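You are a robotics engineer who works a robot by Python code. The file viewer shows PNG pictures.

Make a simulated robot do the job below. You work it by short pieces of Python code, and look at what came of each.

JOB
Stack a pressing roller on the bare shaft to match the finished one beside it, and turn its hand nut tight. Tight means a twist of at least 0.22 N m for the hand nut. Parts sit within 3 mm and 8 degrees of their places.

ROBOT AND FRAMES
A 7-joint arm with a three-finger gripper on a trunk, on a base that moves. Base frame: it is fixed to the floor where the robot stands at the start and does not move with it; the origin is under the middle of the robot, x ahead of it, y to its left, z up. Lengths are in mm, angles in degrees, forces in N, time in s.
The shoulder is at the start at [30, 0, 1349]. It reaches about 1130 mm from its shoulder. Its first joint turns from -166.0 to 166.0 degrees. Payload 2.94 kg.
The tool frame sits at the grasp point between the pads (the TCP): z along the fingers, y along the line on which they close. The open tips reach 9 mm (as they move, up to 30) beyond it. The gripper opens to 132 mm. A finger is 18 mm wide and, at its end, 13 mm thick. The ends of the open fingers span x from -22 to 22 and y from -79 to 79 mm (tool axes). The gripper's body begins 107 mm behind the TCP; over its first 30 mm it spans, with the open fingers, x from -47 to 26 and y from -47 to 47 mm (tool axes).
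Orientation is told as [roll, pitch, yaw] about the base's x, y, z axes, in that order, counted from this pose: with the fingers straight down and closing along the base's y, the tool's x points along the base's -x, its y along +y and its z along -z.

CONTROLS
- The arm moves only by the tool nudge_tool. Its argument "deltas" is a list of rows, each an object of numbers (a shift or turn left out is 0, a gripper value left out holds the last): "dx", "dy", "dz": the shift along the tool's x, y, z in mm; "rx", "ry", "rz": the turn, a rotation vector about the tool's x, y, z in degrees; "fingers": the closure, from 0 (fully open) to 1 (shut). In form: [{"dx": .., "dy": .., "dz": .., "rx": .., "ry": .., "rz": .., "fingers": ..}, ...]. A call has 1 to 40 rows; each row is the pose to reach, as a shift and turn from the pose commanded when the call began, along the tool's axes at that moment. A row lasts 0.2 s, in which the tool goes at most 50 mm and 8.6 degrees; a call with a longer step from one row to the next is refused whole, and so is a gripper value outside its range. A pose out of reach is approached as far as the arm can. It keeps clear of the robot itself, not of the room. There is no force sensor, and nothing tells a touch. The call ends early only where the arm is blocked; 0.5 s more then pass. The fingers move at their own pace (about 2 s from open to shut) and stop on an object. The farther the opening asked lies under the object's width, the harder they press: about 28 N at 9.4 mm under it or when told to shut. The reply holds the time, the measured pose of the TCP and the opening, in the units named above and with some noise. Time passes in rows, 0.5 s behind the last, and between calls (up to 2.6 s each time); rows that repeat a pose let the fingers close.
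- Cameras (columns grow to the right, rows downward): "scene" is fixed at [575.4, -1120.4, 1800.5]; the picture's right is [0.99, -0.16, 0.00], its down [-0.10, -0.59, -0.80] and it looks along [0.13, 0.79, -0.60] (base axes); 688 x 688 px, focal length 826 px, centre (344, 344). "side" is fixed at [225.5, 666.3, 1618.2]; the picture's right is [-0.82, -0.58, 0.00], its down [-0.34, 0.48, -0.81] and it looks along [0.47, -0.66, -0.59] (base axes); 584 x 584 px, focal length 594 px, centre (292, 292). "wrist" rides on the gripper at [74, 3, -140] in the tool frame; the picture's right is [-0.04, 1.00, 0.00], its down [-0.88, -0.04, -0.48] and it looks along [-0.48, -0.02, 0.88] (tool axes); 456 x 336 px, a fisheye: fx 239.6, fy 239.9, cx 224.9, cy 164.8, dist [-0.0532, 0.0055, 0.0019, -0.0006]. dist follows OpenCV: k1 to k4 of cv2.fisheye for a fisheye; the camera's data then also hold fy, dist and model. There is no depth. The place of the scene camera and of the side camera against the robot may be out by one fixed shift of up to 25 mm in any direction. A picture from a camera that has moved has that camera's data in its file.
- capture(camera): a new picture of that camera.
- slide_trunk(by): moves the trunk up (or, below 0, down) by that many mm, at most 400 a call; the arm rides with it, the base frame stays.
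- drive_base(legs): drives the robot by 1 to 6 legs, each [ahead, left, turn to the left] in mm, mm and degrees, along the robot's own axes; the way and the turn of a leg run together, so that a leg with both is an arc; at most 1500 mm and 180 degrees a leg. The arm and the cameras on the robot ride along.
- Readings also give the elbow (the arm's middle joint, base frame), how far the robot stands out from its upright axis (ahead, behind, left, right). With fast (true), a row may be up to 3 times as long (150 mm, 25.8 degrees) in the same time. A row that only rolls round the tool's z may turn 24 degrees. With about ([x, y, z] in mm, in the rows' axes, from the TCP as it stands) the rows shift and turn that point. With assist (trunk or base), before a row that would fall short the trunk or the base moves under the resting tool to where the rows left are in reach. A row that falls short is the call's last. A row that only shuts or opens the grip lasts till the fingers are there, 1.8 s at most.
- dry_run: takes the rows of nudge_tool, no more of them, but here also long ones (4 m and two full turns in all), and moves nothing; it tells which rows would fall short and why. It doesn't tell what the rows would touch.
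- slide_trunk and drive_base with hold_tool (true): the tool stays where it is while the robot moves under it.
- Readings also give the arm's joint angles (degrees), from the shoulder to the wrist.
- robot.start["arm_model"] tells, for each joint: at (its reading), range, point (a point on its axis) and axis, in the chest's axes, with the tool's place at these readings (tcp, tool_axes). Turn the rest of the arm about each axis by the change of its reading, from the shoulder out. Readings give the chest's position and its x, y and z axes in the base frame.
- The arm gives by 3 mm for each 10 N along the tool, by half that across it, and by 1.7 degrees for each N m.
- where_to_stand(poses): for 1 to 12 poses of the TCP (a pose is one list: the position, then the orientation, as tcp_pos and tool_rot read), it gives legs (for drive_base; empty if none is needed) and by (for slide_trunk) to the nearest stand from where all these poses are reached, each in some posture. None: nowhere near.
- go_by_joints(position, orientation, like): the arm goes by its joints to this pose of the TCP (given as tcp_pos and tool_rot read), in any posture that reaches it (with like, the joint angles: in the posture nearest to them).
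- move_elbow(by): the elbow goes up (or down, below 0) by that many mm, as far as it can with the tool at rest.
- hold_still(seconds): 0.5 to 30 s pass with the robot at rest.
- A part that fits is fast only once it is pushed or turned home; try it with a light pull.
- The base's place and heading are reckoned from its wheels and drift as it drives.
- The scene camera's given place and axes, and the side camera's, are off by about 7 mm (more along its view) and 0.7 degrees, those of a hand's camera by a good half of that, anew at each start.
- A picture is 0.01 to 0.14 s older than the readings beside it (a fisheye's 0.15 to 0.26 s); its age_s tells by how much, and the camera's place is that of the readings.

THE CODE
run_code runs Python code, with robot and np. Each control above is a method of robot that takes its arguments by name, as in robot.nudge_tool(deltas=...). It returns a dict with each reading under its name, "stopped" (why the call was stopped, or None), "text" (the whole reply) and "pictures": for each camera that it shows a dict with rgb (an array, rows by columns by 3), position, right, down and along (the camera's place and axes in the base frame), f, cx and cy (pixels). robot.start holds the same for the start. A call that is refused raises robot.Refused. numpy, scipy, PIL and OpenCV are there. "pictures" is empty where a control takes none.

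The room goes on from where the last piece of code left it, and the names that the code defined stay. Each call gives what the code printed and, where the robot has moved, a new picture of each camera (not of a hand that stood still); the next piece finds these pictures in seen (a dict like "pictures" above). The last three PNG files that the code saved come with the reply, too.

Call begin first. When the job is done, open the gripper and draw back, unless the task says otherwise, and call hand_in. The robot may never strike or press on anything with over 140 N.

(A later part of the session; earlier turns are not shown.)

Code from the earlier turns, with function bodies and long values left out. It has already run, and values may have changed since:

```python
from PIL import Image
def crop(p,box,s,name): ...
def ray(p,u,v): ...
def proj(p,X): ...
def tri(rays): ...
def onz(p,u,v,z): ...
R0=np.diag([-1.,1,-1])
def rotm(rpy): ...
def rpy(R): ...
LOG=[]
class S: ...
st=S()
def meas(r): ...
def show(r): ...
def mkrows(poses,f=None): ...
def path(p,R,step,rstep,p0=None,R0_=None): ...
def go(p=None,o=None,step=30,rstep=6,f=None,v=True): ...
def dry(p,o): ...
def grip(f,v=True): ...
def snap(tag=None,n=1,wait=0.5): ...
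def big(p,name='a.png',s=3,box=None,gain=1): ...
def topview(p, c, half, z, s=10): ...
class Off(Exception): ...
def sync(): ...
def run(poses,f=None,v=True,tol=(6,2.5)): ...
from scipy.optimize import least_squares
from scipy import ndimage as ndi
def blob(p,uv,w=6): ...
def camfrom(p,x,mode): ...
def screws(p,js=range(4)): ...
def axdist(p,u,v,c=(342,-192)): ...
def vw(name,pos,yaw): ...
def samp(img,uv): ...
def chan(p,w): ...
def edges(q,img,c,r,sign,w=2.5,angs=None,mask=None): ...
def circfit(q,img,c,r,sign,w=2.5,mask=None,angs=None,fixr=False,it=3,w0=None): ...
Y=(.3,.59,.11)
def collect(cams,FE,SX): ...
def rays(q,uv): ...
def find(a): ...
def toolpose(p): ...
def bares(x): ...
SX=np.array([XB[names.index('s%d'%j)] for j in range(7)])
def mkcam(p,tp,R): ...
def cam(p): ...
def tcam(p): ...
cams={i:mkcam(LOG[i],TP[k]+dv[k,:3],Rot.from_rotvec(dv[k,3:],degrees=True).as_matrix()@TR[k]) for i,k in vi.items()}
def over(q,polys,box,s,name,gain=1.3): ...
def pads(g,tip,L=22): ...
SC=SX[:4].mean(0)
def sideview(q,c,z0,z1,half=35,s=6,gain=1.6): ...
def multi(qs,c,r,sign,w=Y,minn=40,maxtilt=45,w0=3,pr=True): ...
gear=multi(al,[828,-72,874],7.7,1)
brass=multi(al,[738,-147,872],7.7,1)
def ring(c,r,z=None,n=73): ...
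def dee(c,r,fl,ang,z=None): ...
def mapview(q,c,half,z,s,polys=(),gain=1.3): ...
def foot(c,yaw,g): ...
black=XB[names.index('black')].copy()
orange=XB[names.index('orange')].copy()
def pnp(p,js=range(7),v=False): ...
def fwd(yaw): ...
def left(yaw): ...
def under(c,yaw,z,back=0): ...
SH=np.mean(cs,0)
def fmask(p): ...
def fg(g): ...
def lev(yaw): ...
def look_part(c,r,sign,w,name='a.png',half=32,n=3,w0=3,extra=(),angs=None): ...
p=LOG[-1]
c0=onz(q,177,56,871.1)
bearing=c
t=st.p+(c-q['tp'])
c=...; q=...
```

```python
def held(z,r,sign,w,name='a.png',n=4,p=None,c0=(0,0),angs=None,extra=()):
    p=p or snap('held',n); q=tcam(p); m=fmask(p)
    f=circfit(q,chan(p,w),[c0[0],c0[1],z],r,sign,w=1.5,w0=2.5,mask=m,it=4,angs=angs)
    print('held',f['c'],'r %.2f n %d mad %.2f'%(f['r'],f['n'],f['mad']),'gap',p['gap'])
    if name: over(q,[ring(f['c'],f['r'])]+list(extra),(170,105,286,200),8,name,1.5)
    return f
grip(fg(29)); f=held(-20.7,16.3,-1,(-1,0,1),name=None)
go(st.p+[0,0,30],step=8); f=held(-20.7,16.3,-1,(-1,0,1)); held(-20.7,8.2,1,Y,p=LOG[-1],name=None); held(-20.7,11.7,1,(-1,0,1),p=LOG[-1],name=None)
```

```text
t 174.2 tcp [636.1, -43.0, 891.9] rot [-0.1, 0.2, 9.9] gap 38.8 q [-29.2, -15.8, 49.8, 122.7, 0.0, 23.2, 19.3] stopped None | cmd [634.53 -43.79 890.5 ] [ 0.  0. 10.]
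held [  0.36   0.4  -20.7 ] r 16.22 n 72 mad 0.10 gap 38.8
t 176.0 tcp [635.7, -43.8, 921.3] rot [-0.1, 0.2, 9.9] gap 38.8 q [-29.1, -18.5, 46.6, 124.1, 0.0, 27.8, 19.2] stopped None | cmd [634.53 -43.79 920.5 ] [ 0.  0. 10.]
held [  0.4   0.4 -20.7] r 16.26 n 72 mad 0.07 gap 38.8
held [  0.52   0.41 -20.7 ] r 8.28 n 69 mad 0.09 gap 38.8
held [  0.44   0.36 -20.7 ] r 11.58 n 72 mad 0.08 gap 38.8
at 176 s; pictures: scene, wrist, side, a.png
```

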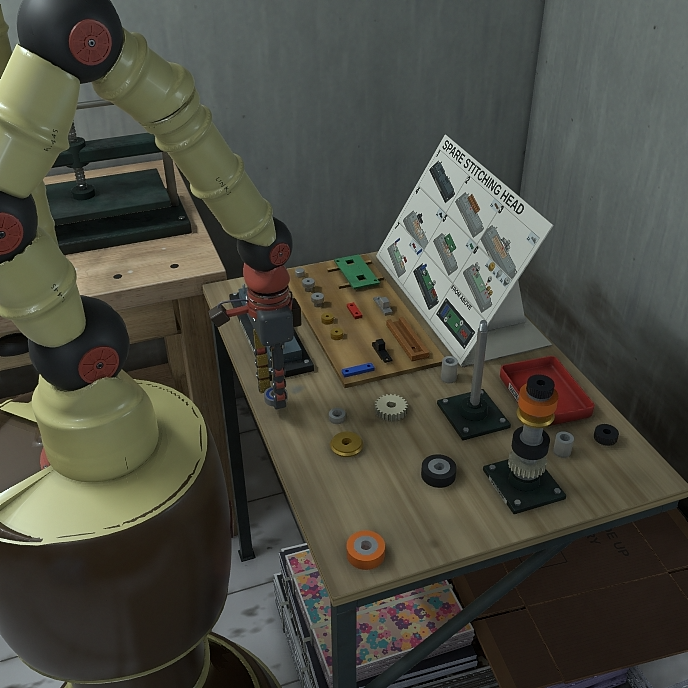

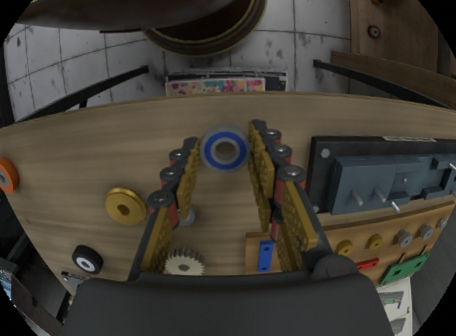

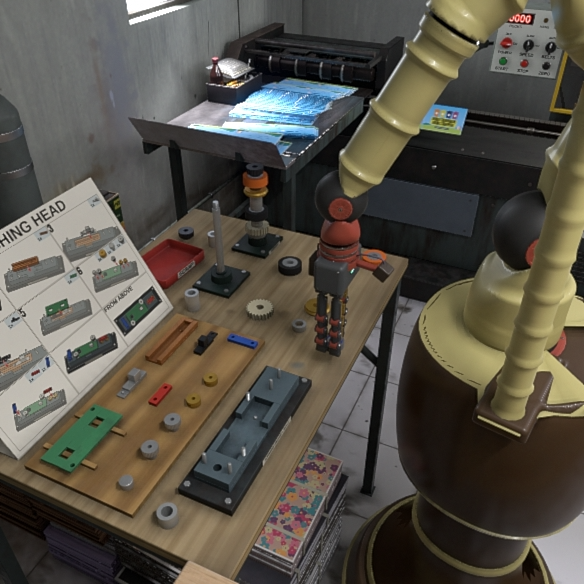

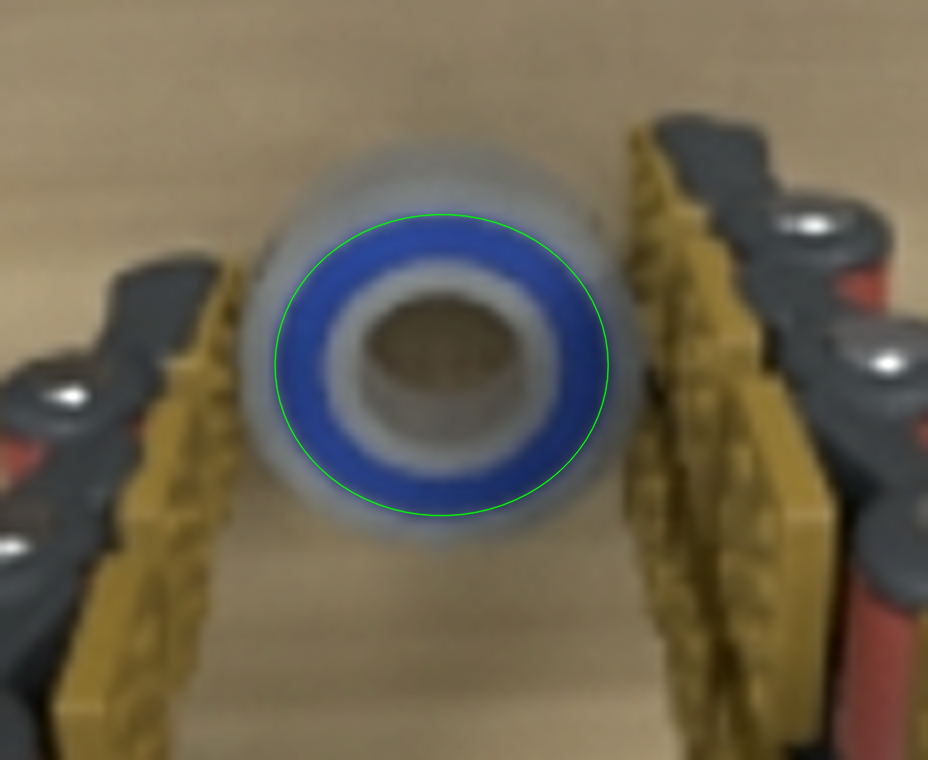

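```python
H=dict(rel=np.array([0.42,0.4,-20.7]),h=12,r=20)
def partw(q,dz=0): return q['tp']+q['tR']@R0@(H['rel']+[0,0,dz])
def check(name=None,n=3,v=True):
    p=snap('ins',n); q=pnp(p); c=partw(q,-H['h']); e=c-SH
    if v: print('bottom at',c,'err',e[:2],'nscr',q.get('nscr'),'tool',q['tp'],rpy(q['tR']),'cmd',st.p,'gap',p['gap'])
    if name:
        over(q,[ring(SH,6,1055),dee(SH,8,6.2,190.3,1040),dee(SH,8,6.2,190.3,890),ring(partw(q),8.3)]+[ring(X,4.2) for X in SX[:4]],(165,55,290,215),7,name,1.6)
    return e,q
def servo(tol=.25,n=5,name='a.png'):
    for i in range(n):
        e,q=check(name)
        if np.hypot(*e[:2])<tol or i==n-1: return e,q
        go(st.p-np.r_[e[:2],0]*.9,v=False)
go([680,-60,1130],step=25); go([SH[0]-.4,SH[1]-.4,1130],[0,0,10],step=25); go([SH[0]-.4,SH[1]-.4,1094],step=8)
e,q=servo()
```

```text
t 178.8 tcp [679.1, -59.6, 1131.5] rot [0.0, 0.1, 9.9] gap 38.8 q [-22.8, -25.5, 27.6, 117.8, 0.1, 60.0, 12.9] stopped None | cmd [ 680.  -60. 1130.] [ 0.  0. 10.]
t 182.3 tcp [962.8, -111.0, 1130.8] rot [0.0, 0.1, 9.9] gap 38.8 q [-7.6, 10.3, 22.6, 81.1, 0.1, 65.7, -2.2] stopped None | cmd [ 962.91 -110.98 1130.  ] [ 0.  0. 10.]
t 184.4 tcp [963.3, -110.8, 1095.3] rot [0.0, -0.1, 9.8] gap 38.8 q [-7.6, 11.0, 24.4, 82.5, 0.1, 61.8, -2.3] stopped None | cmd [ 962.91 -110.98 1094.  ] [ 0.  0. 10.]
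bottom at [ 963.58 -110.99 1063.53] err [ 0.27 -0.41] nscr 6 tool [ 963.23 -111.48 1096.23] [ 0.05 -0.02  9.77] cmd [ 962.91 -110.98 1094.  ] gap 38.8
bottom at [ 963.59 -110.9  1063.57] err [ 0.28 -0.32] nscr 6 tool [ 963.24 -111.39 1096.27] [ 0.04 -0.02  9.77] cmd [ 962.67 -110.62 1094.  ] gap 38.8
bottom at [ 963.56 -110.92 1063.31] err [ 0.25 -0.34] nscr 7 tool [ 963.21 -111.4  1096.01] [ 0.03 -0.02  9.79] cmd [ 962.42 -110.33 1094.  ] gap 38.8
bottom at [ 962.3  -110.32 1063.72] err [-1.02  0.27] nscr 6 tool [ 961.92 -110.82 1096.42] [ 0.05 -0.06  9.81] cmd [ 962.2  -110.03 1094.  ] gap 38.8
bottom at [ 963.47 -110.34 1063.84] err [0.16 0.24] nscr 7 tool [ 963.12 -110.83 1096.54] [ 0.04 -0.02  9.8 ] cmd [ 963.12 -110.27 1094.  ] gap 38.8
at 188 s; pictures: scene, wrist, side, a.png
```

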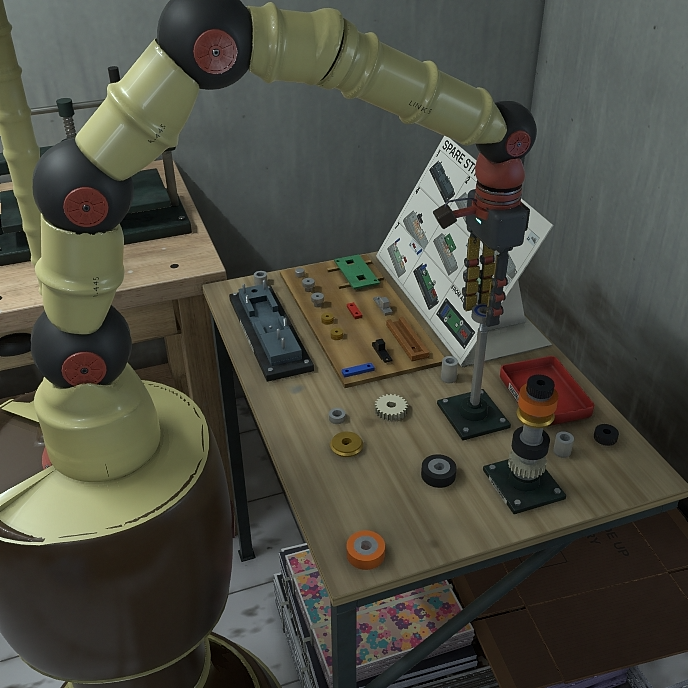

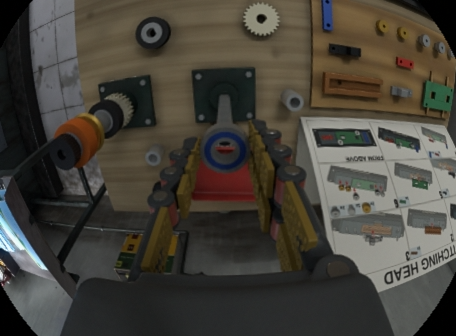

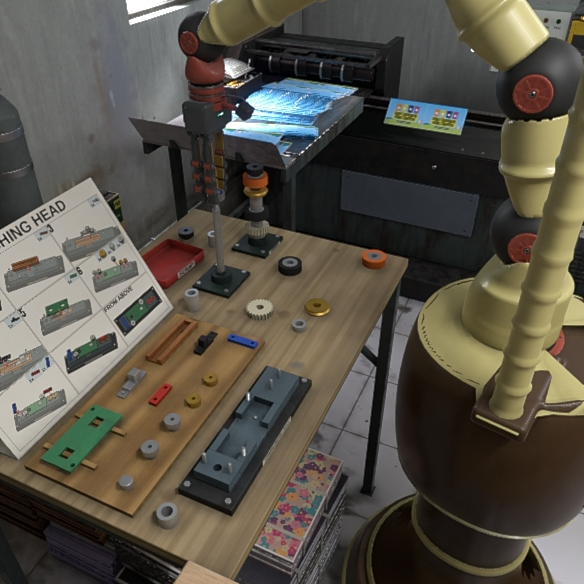

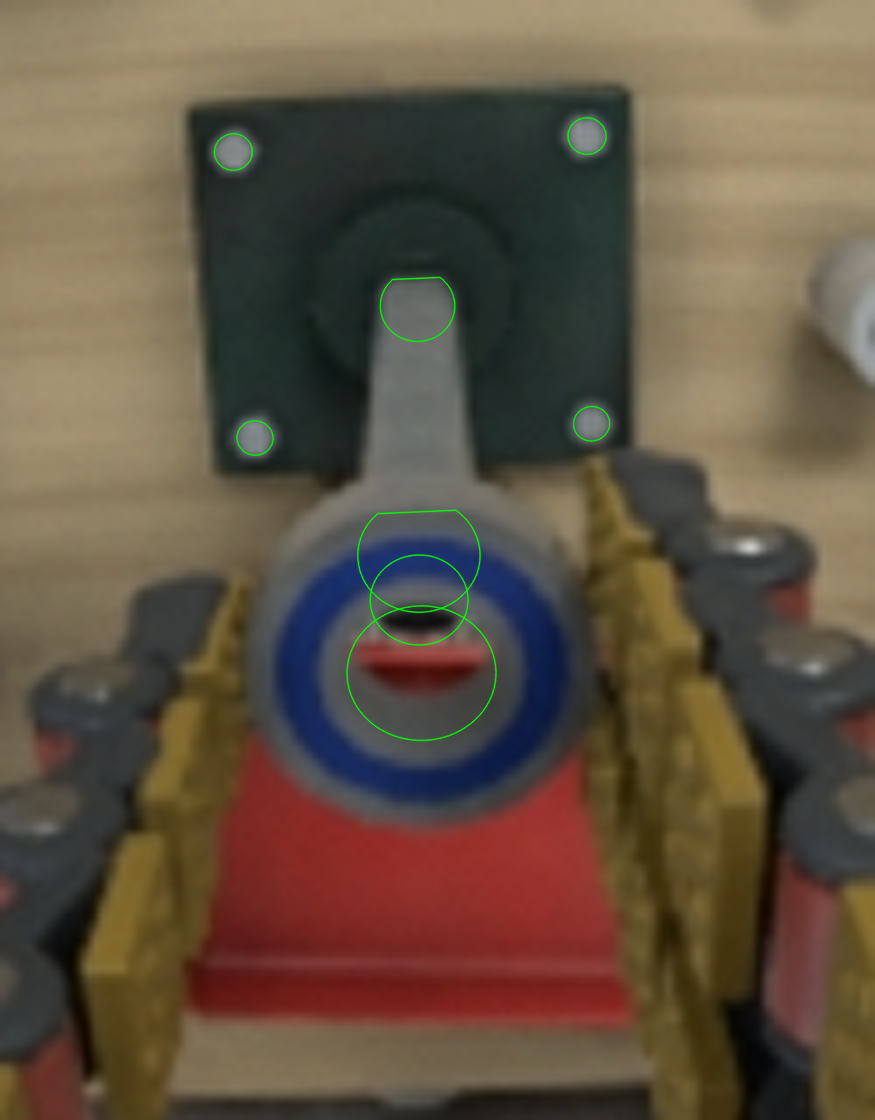

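```python
go(st.p+[0,0,-10],step=2.5); e,q=check('b.png')
go(st.p+[0,0,-9],step=2); e,q=check('a.png')
```

```text
t 189.5 tcp [962.6, -110.9, 1087.0] rot [0.0, 0.0, 9.8] gap 38.8 q [-7.6, 11.2, 24.9, 82.8, 0.1, 60.7, -2.3] stopped None | cmd [ 963.12 -110.27 1084.  ] [ 0.  0. 10.]
bottom at [ 963.23 -110.19 1054.01] err [-0.09  0.4 ] nscr 6 tool [ 962.84 -110.66 1086.71] [ 0.01 -0.08  9.85] cmd [ 963.12 -110.27 1084.  ] gap 38.8
t 191.3 tcp [962.8, -109.7, 1077.1] rot [0.0, 0.0, 9.8] gap 38.8 q [-7.6, 11.6, 25.4, 83.0, 0.1, 59.7, -2.2] stopped None | cmd [ 963.12 -110.27 1075.  ] [ 0.  0. 10.]
bottom at [ 963.43 -109.65 1045.07] err [0.11 0.93] nscr 6 tool [ 963.05 -110.14 1077.77] [ 0.02 -0.07  9.8 ] cmd [ 963.12 -110.27 1075.  ] gap 38.8
at 192 s; pictures: scene, wrist, side, b.png, a.png
```

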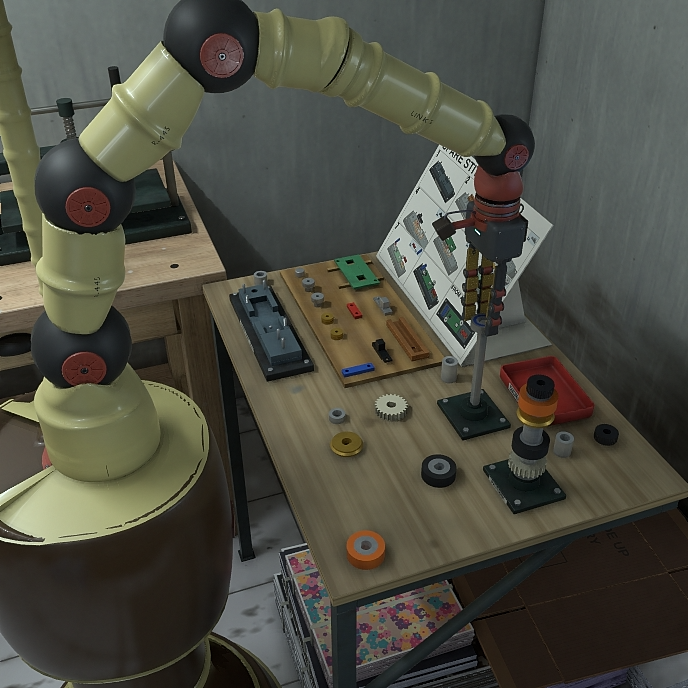

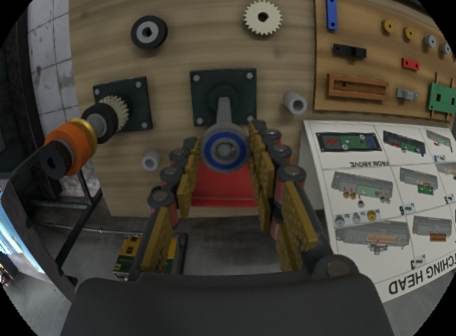

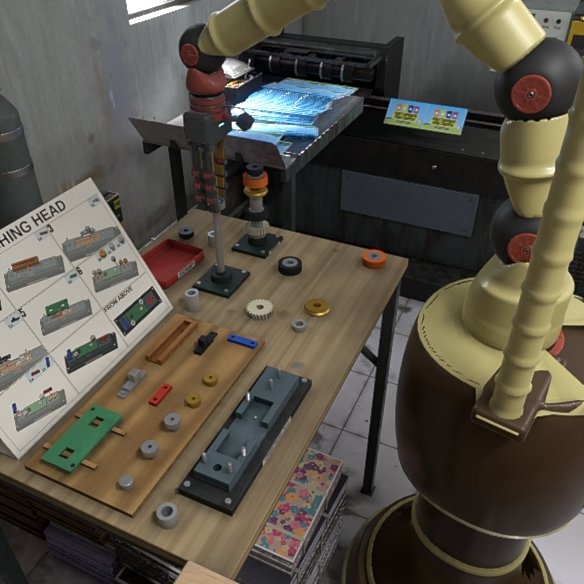

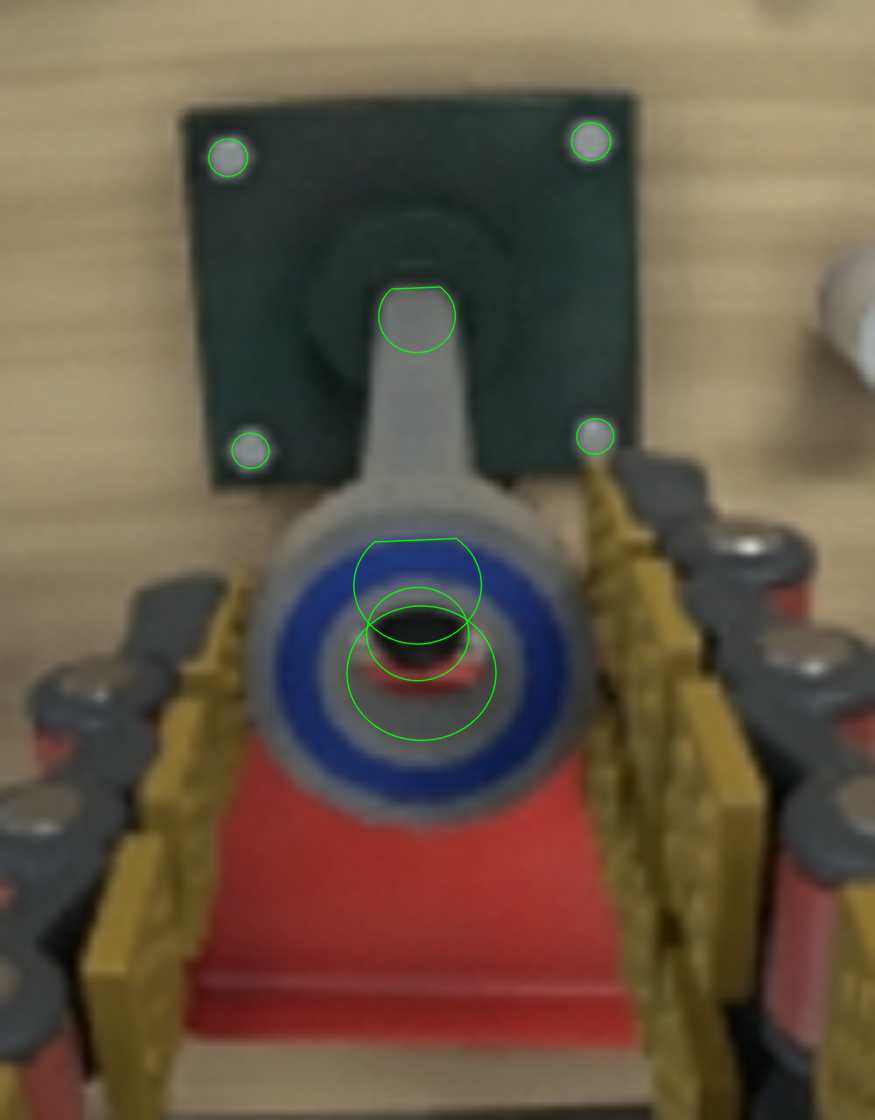

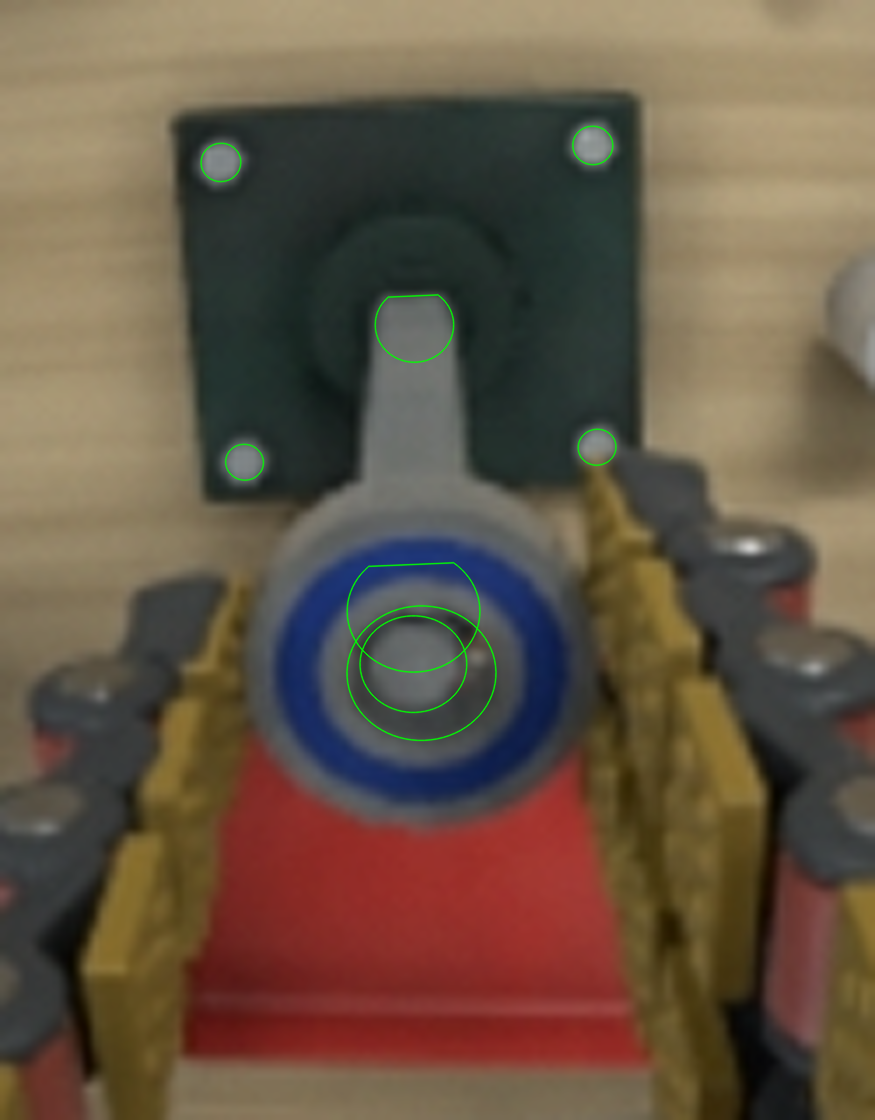

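```python
go(st.p+[0,-.7,0],v=False); e,q=servo(tol=.35,n=3)
def slip(p,feat):
    r,sg,w=feat; f=circfit(tcam(p),chan(p,w),H['rel'],r,sg,w=1.5,w0=2.5,mask=fmask(p),it=3)
    return (f['c']-H['rel'])[:2],f['r']
H['feat']=(16.3,-1,(-1,0,1))
def down(steps,name='a.png',lag=2.0):
    e,q=check(v=False); off=q['tp'][2]-st.p[2]; s0,_=slip(LOG[-1],H['feat'])
    for d in steps:
        go(st.p+[0,0,-d],step=max(1.2,d/5),v=False); e,q=check(name,v=False); s,r=slip(LOG[-1],H['feat']); l=q['tp'][2]-st.p[2]-off
        print('bottom z %.1f'%partw(q,-H['h'])[2],'err',e[:2],'lag %.1f'%l,'slip',s-s0,'r %.2f'%r,'rot',rpy(q['tR']),'gap',LOG[-1]['gap'],'n',q.get('nscr'))
        if l>lag or np.hypot(*(s-s0))>.9: print('HELD UP'); return False
    return True
down([2.5,2.5,2.5,3,4])
```

```text
bottom at [ 963.23 -110.64 1043.91] err [-0.08 -0.05] nscr 6 tool [ 962.85 -111.11 1076.61] [ 0.01 -0.07  9.77] cmd [ 963.12 -110.97 1075.  ] gap 38.8
bottom z 1042.4 err [-0.21 -0.55] lag 0.9 slip [-0.07 -0.07] r 16.23 rot [ 0.02 -0.15  9.81] gap 38.8 n 6
bottom z 1039.9 err [ 0.33 -0.18] lag 0.9 slip [-0.    0.03] r 16.27 rot [ 0.   -0.06  9.81] gap 38.8 n 6
bottom z 1036.9 err [ 0.37 -0.38] lag 0.4 slip [0.03 0.03] r 16.27 rot [ 0.06 -0.01  9.78] gap 38.8 n 6
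bottom z 1034.5 err [ 0.3  -0.01] lag 1.1 slip [ 0.06 -0.03] r 16.31 rot [ 0.   -0.08  9.8 ] gap 38.8 n 6
bottom z 1030.2 err [ 0.1  -0.05] lag 0.7 slip [0.09 0.  ] r 16.31 rot [0.02 0.01 9.85] gap 38.8 n 6
at 200 s; pictures: scene, wrist, side, a.png
```

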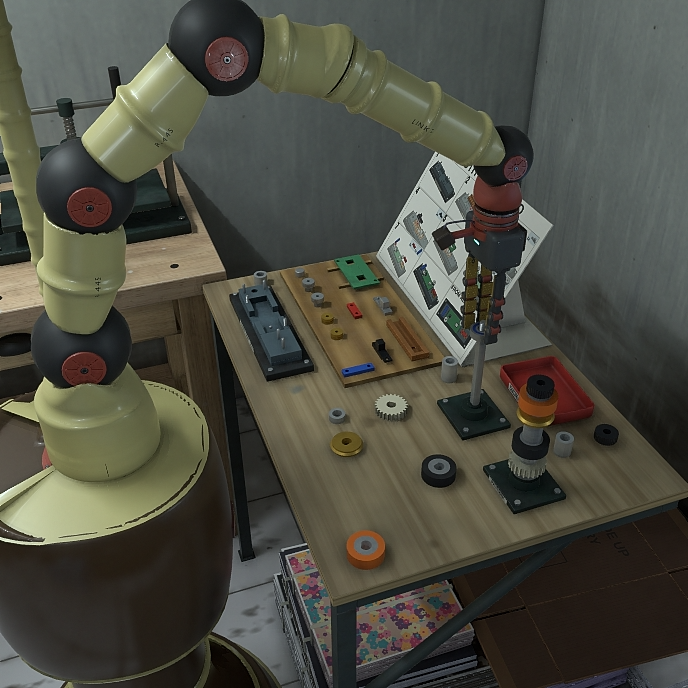

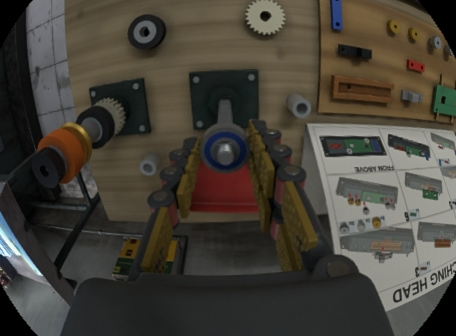

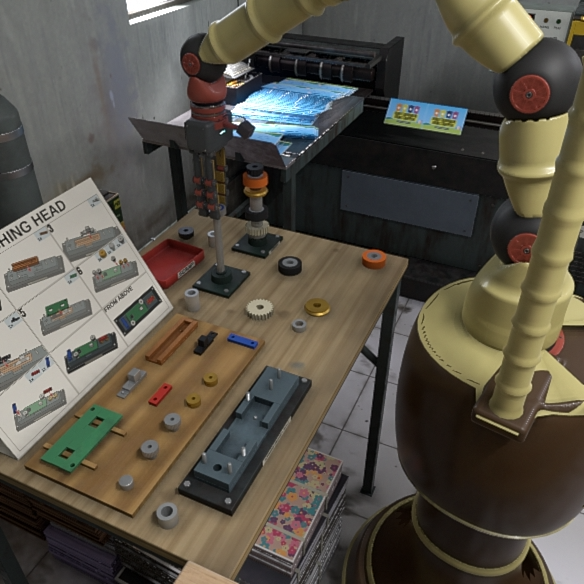

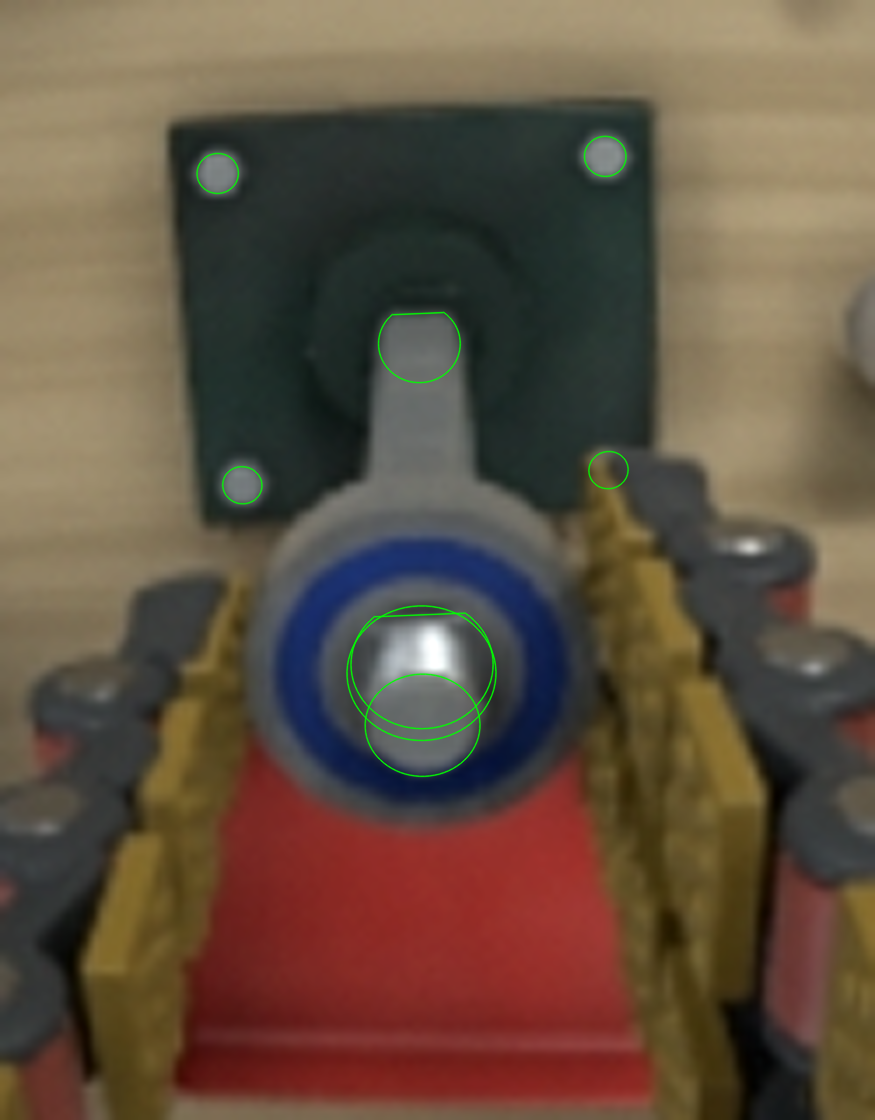

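```python
ok=down([8,12,15,15,15,15,12,8,4]); print(st.p)
big(LOG[-1],'b.png')
```

```text
bottom z 1022.3 err [ 0.19 -0.08] lag 0.1 slip [-0.  0.] r 16.29 rot [ 0.05 -0.08  9.79] gap 38.8 n 6
bottom z 1010.1 err [0.09 0.23] lag -0.1 slip [ 0.06 -0.02] r 16.32 rot [ 0.03 -0.06  9.79] gap 38.8 n 6
bottom z 995.5 err [0.19 0.2 ] lag 0.2 slip [-0.   -0.06] r 16.28 rot [ 0.04 -0.03  9.82] gap 38.8 n 5
bottom z 980.0 err [-0.11 -0.15] lag -0.2 slip [-0.01 -0.04] r 16.28 rot [ 0.   -0.02  9.83] gap 38.8 n 5
bottom z 964.9 err [0.07 0.26] lag -0.3 slip [ 0.09 -0.05] r 16.33 rot [0.01 0.01 9.79] gap 38.8 n 5
bottom z 950.1 err [-0.02  0.38] lag -0.2 slip [ 0.09 -0.07] r 16.34 rot [-0.06 -0.07  9.81] gap 38.8 n 5
bottom z 938.5 err [0.39 0.15] lag 0.3 slip [ 0.06 -0.03] r 16.35 rot [-0.01  0.04  9.79] gap 38.8 n 5
bottom z 930.4 err [-0.05  0.31] lag 0.2 slip [-0.04 -0.03] r 16.25 rot [ 0.01 -0.01  9.81] gap 38.8 n 5
bottom z 926.2 err [ 0.12 -0.04] lag -0.1 slip [ 0.05 -0.05] r 16.31 rot [ 0.01 -0.05  9.84] gap 38.8 n 5
[ 963.12 -110.97  956.5 ]
at 217 s; pictures: scene, wrist, side, a.png, b.png
```

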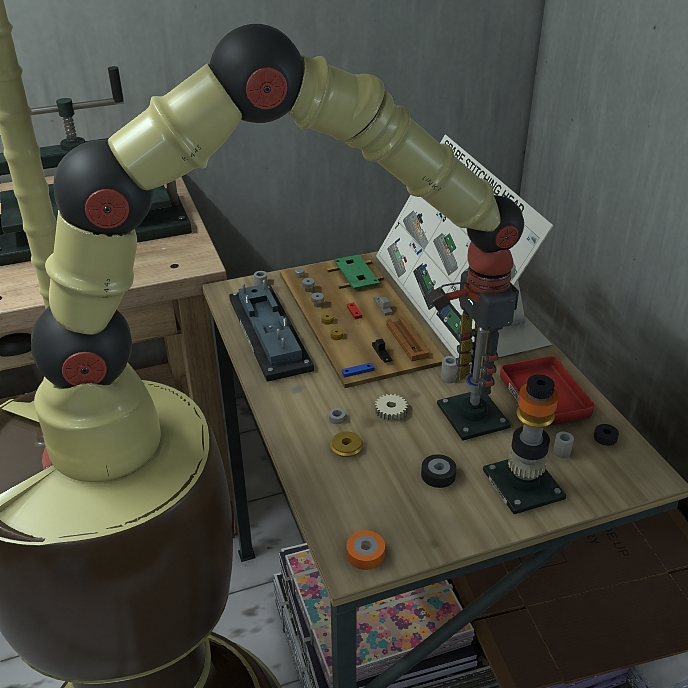

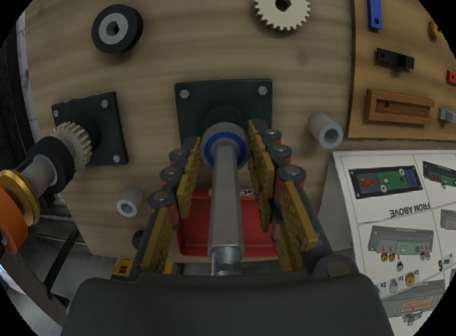

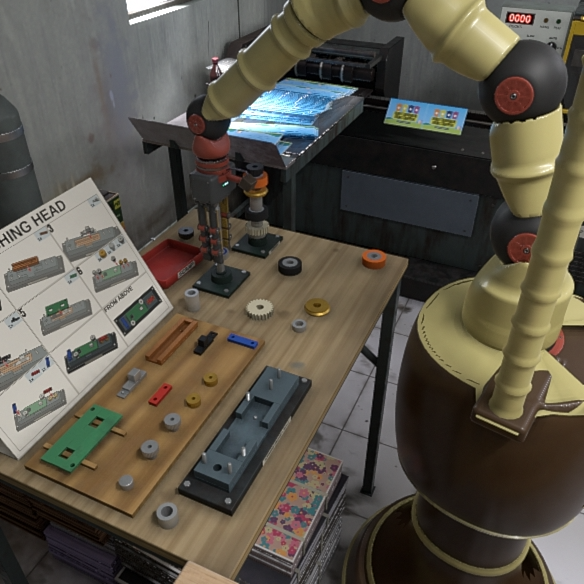

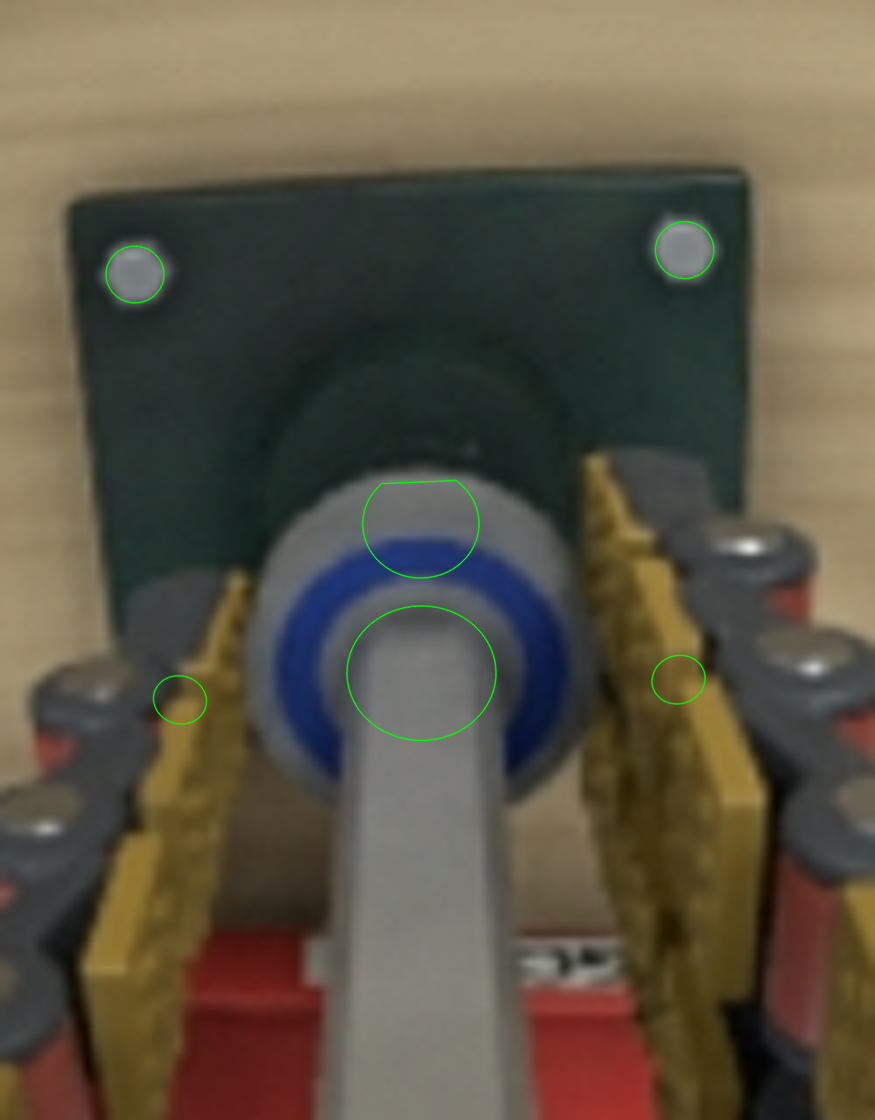

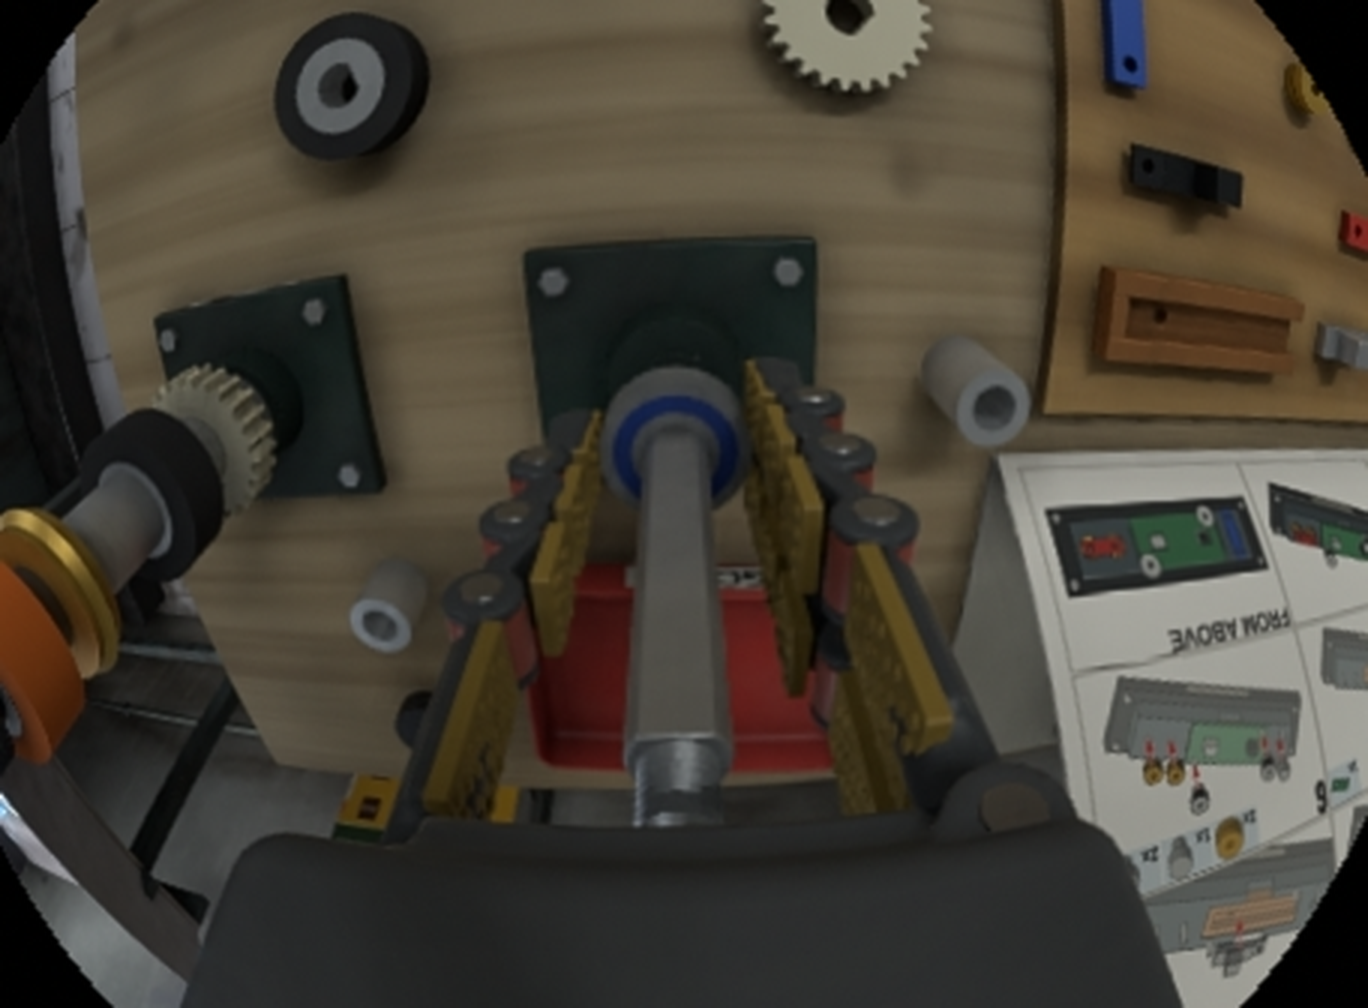

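```python
pflat=LOG[-1]
grip(fg(56)); p=snap('seat',3,wait=1); q=pnp(p,v=True)
def seat(q,r,sign,w,z0,angs=None,rng=6):
    best=[]
    img=chan(q,w); m=fmask(q)
    f=circfit(q,img,[SH[0],SH[1],z0],r,sign,w=1.5,w0=3,mask=m,angs=angs,fixr=True,it=4)
    o,d=ray(q,*proj(q,f['c'])); dd=d[:2]; t=(axis(z0)[:2]-o[:2])@dd/(dd@dd); X=o+t*d
    print('top z %.1f'%X[2],'side off',(X-axis(z0))[:2],'n',f['n'],'mad %.2f'%f['mad']); return X[2]
def axis(z): return SC+(SH-SC)*(z-SC[2])/(SH[2]-SC[2])
seat(q,16.27,-1,(-1,0,1),902,angs=np.arange(40,340,4))
over(q,[ring(axis(902),16.3),ring(axis(902),20),ring(axis(890),20)],(165,85,290,215),7,'a.png',1.6)
go(st.p+[0,0,170],step=15)
```

```text
t 217.8 tcp [964.2, -111.6, 959.6] rot [0.0, 0.0, 9.8] gap 56.0 q [-7.6, 17.0, 31.2, 84.3, 0.1, 47.2, -2.3] stopped None | cmd [ 963.12 -110.97  956.5 ] [ 0.  0. 10.]
pnp 5 [ 0.11 -0.17 -0.67 -0.05  0.04  0.  ] rms 0.16020066003788336
top z 903.0 side off [ 0.04 -0.27] n 70 mad 0.09
t 221.7 tcp [962.8, -110.2, 1128.1] rot [0.0, 0.0, 9.8] gap 56.0 q [-7.6, 10.4, 22.6, 81.2, 0.1, 65.5, -2.3] stopped None | cmd [ 963.12 -110.97 1126.5 ] [ 0.  0. 10.]
at 222 s; pictures: scene, wrist, side, a.png
```

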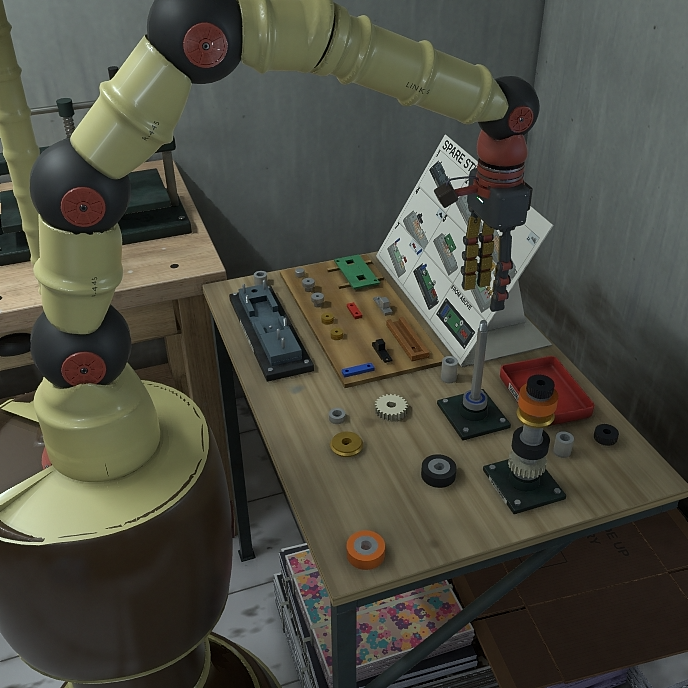

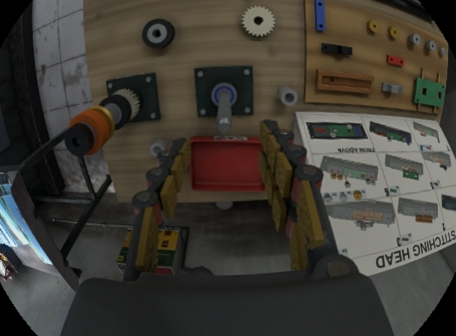

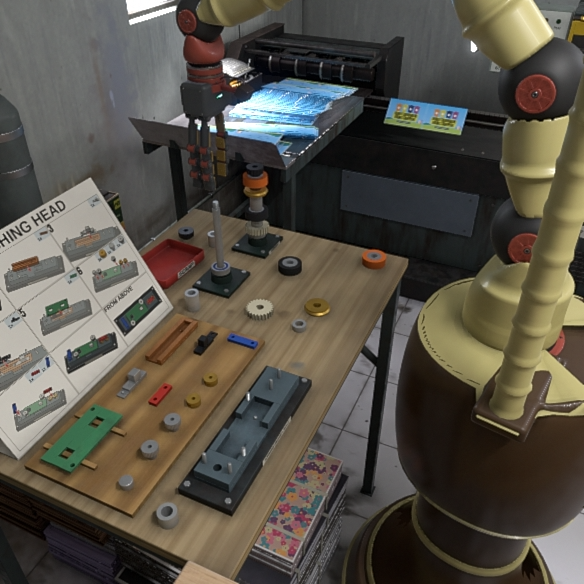

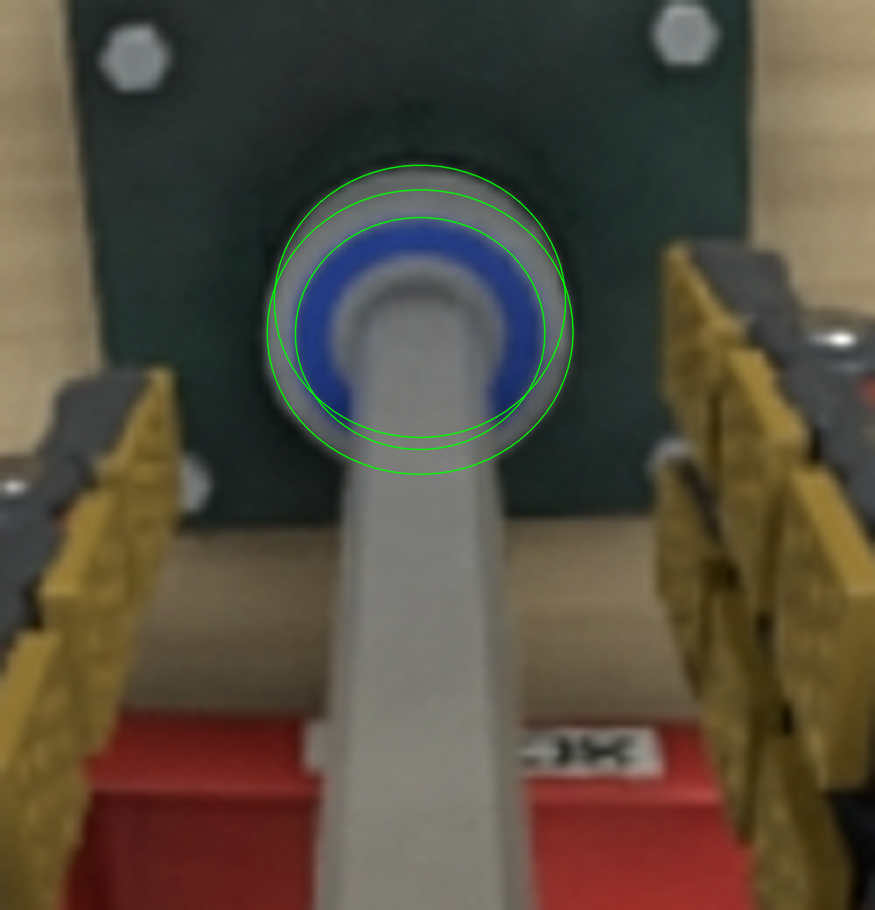

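```python
def deefit(q,img,c,ang,r=8.0,fl=6.2,sign=1,w=1.2,mask=None,it=4,skip=None,fix=False):
    c=np.array(c,float); x=np.array([c[0],c[1],r,fl,ang])
    for k in range(it):
        cx,cy,r,fl,ang=x; a0=np.degrees(np.arccos(min(fl/r,.95))); hw=np.sqrt(max(r*r-fl*fl,4))
        aa=np.arange(a0+10,360-a0-9,4)
        if skip is not None: aa=aa[skip(aa)]
        E,_=edges(q,img,[cx,cy,c[2]],r,sign,w,ang+aa,mask)
        n=fwd(ang); t=left(ang); ss=np.linspace(-hw+1.1,hw-1.1,25); dd=fl+np.arange(-w-.3,w+.31,.1)
        X=np.array([cx,cy,c[2]])+ss[:,None,None]*t+dd[None,:,None]*n
        g=ndi.gaussian_filter1d(samp(img,proj(q,X)),3,axis=1,order=1,mode='nearest')*sign
        g=np.clip(g-.5*g.max(1,keepdims=True),0,None)**1.5; de=(g*dd).sum(1)/(g.sum(1)+1e-12)
        F=np.array([cx,cy])+ss[:,None]*t[:2]+de[:,None]*n[:2]
        def rs(x): return np.r_[np.hypot(*(E-x[:2]).T)-x[2],(F-x[:2])@fwd(x[4])[:2]-x[3]]
        s=least_squares(rs,x,loss='soft_l1',f_scale=.15); x=s.x
    return dict(c=np.array([x[0],x[1],c[2]]),r=x[2],fl=x[3],ang=x[4]%360,mad=np.median(np.abs(s.fun)),n=len(E))
def dstr(f): return 'c %s r %.2f fl %.2f ang %.1f mad %.2f n %d'%(f['c'],f['r'],f['fl'],f['ang'],f['mad'],f['n'])
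ims=[]; DA={}
for k,c,a,ids in (('gear',gear,62,(36,35)),('black',black,120,(37,26)),('brass',brass,300,(34,35)),('orange',orange,167,(33,))):
    for i in ids[::-1]:
        f=deefit(cams[i],chan(cams[i],Y),c,a); print(k,i,dstr(f))
    DA[k]=f['ang']; ims.append(mapview(cams[i],f['c'],12,c[2],15,[dee(f['c'],f['r'],f['fl'],f['ang'])],1.6))
Image.fromarray(np.hstack(ims)).save('a.png')
# shaft flat from the close front view
q=pnp(pflat); im=sideview(q,axis(1000),960,1060,14,12,2.0); Image.fromarray(im).save('b.png')
d=axis(1000)[:2]-q['position'][:2]; print('view dir',np.degrees(np.arctan2(d[1],d[0])),np.linalg.norm(d))
pr=im[300:700,:,1].astype(float).mean(0); g=np.abs(ndi.gaussian_filter1d(pr,2,order=1))
from scipy.signal import find_peaks
pk,_=find_peaks(g,height=.15); print([((k+.5)/12-14).round(2) for k in pk],g[pk])
```

```text
gear 35 c [829.01 -72.56 873.76] r 8.11 fl 6.19 ang 60.5 mad 0.09 n 66
gear 36 c [829.19 -72.88 873.76] r 8.00 fl 6.21 ang 61.5 mad 0.04 n 66
black 26 c [ 869.3  -235.87  879.75] r 8.16 fl 6.02 ang 118.7 mad 0.11 n 65
black 37 c [ 869.31 -235.86  879.75] r 8.03 fl 5.83 ang 122.8 mad 0.06 n 64
brass 35 c [ 738.89 -147.68  871.28] r 8.02 fl 6.25 ang 299.4 mad 0.08 n 66
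brass 34 c [ 739.19 -147.8   871.28] r 8.02 fl 6.20 ang 299.4 mad 0.05 n 66
orange 33 c [ 728.66 -368.24  879.68] r 7.83 fl 6.05 ang 165.6 mad 0.09 n 66
view dir 8.228753814917063 79.74575346633848
[np.float64(-13.21), np.float64(-12.12), np.float64(-11.71), np.float64(-11.46), np.float64(-11.12), np.float64(-10.62), np.float64(-10.38), np.float64(-10.04), np.float64(-9.71), np.float64(-9.21), np.float64(-8.12), np.float64(-5.62), np.float64(-4.38), np.float64(-0.12), np.float64(6.04), np.float64(8.04), np.float64(10.38), np.float64(13.21)] [1.32 0.29 0.75 0.72 0.45 0.46 0.38 0.42 0.26 0.59 3.67 3.05 0.18 0.25 2.79 5.79 0.16 1.44]
at 222 s; pictures: a.png, b.png
```

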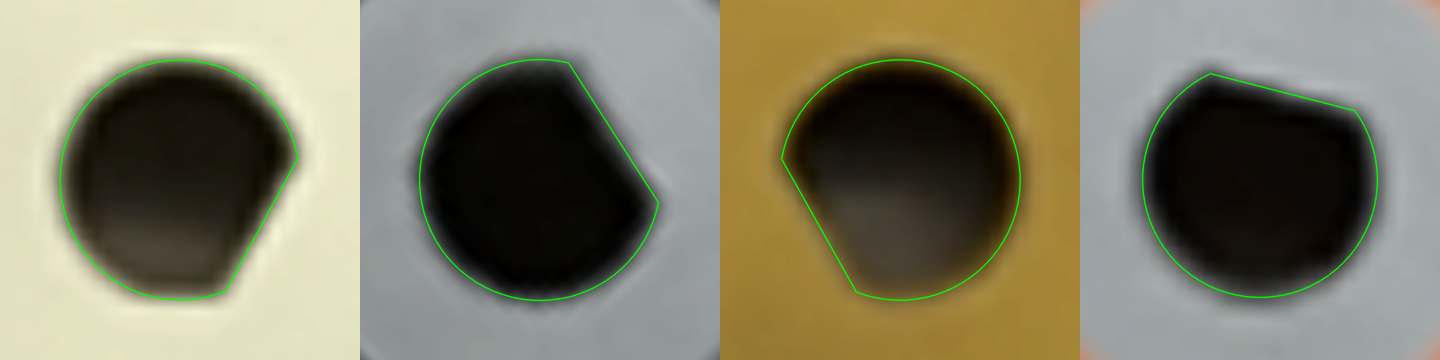

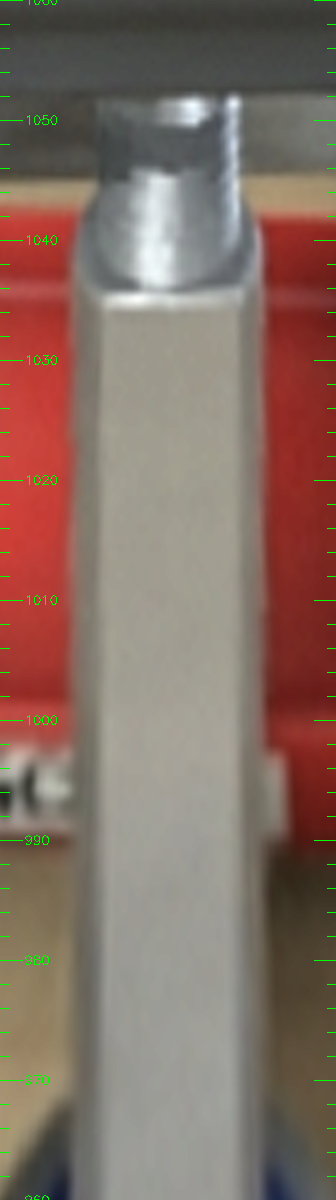

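```python
FL=190.3
def approach(c,yaw,g,feat,zt,zs=(945,),angs=None,zhigh=1130):
    r,sg,w=feat; c=np.array(c,float)
    go([c[0],c[1],zhigh],[0,0,yaw],step=25,rstep=8,f=fg(g),v=False)
    go([c[0],c[1],zs[0]],step=20,v=False)
    t=st.p.copy()
    for z in list(zs[1:])+[zt]:
        c2,q=look_part(c,r,sg,w,name=None,angs=angs)
        if np.abs(c2-c).max()>3: print('MOVED'); return False
        t=st.p+(c2-q['tp'])*[.8,.8,0]; dz=q['tp'][2]-st.p[2]
        go([t[0],t[1],z-(dz if z==zt else 0)],step=6,v=False)
    c2,q=look_part(c,r,sg,w,angs=angs); H['zrel']=c2[2]-q['tp'][2]; show(st.r)
    return True
approach(gear,-119,72,(8,1,Y),892,(950,915),angs=np.arange(110,372,4))
```

```text
part [829.28 -73.05 873.76] r 8.05 n 66 mad 0.11 tool [828.88 -73.21 951.93] [  -0.01    0.26 -119.25] rel fwd/left/up [ -0.34   0.28 -78.17] gap 72.1
part [829.63 -72.95 873.76] r 8.06 n 66 mad 0.09 tool [830.16 -72.79 917.22] [  -0.03    0.36 -119.27] rel fwd/left/up [  0.4   -0.38 -43.46] gap 72.1
part [829.94 -72.91 873.76] r 8.12 n 66 mad 0.10 tool [829.88 -72.49 891.91] [  -0.05    0.38 -119.3 ] rel fwd/left/up [  0.34   0.26 -18.15] gap 72.1
t 232.3 tcp [829.7, -72.5, 892.3] rot [0.0, 0.4, -119.4] gap 72.1 q [-14.2, 5.9, 40.9, 101.4, 0.7, 31.3, 132.9] stopped None | cmd [828.83 -72.94 889.78] [   0.    0. -119.]
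at 232 s; pictures: scene, wrist, side, a.png
```

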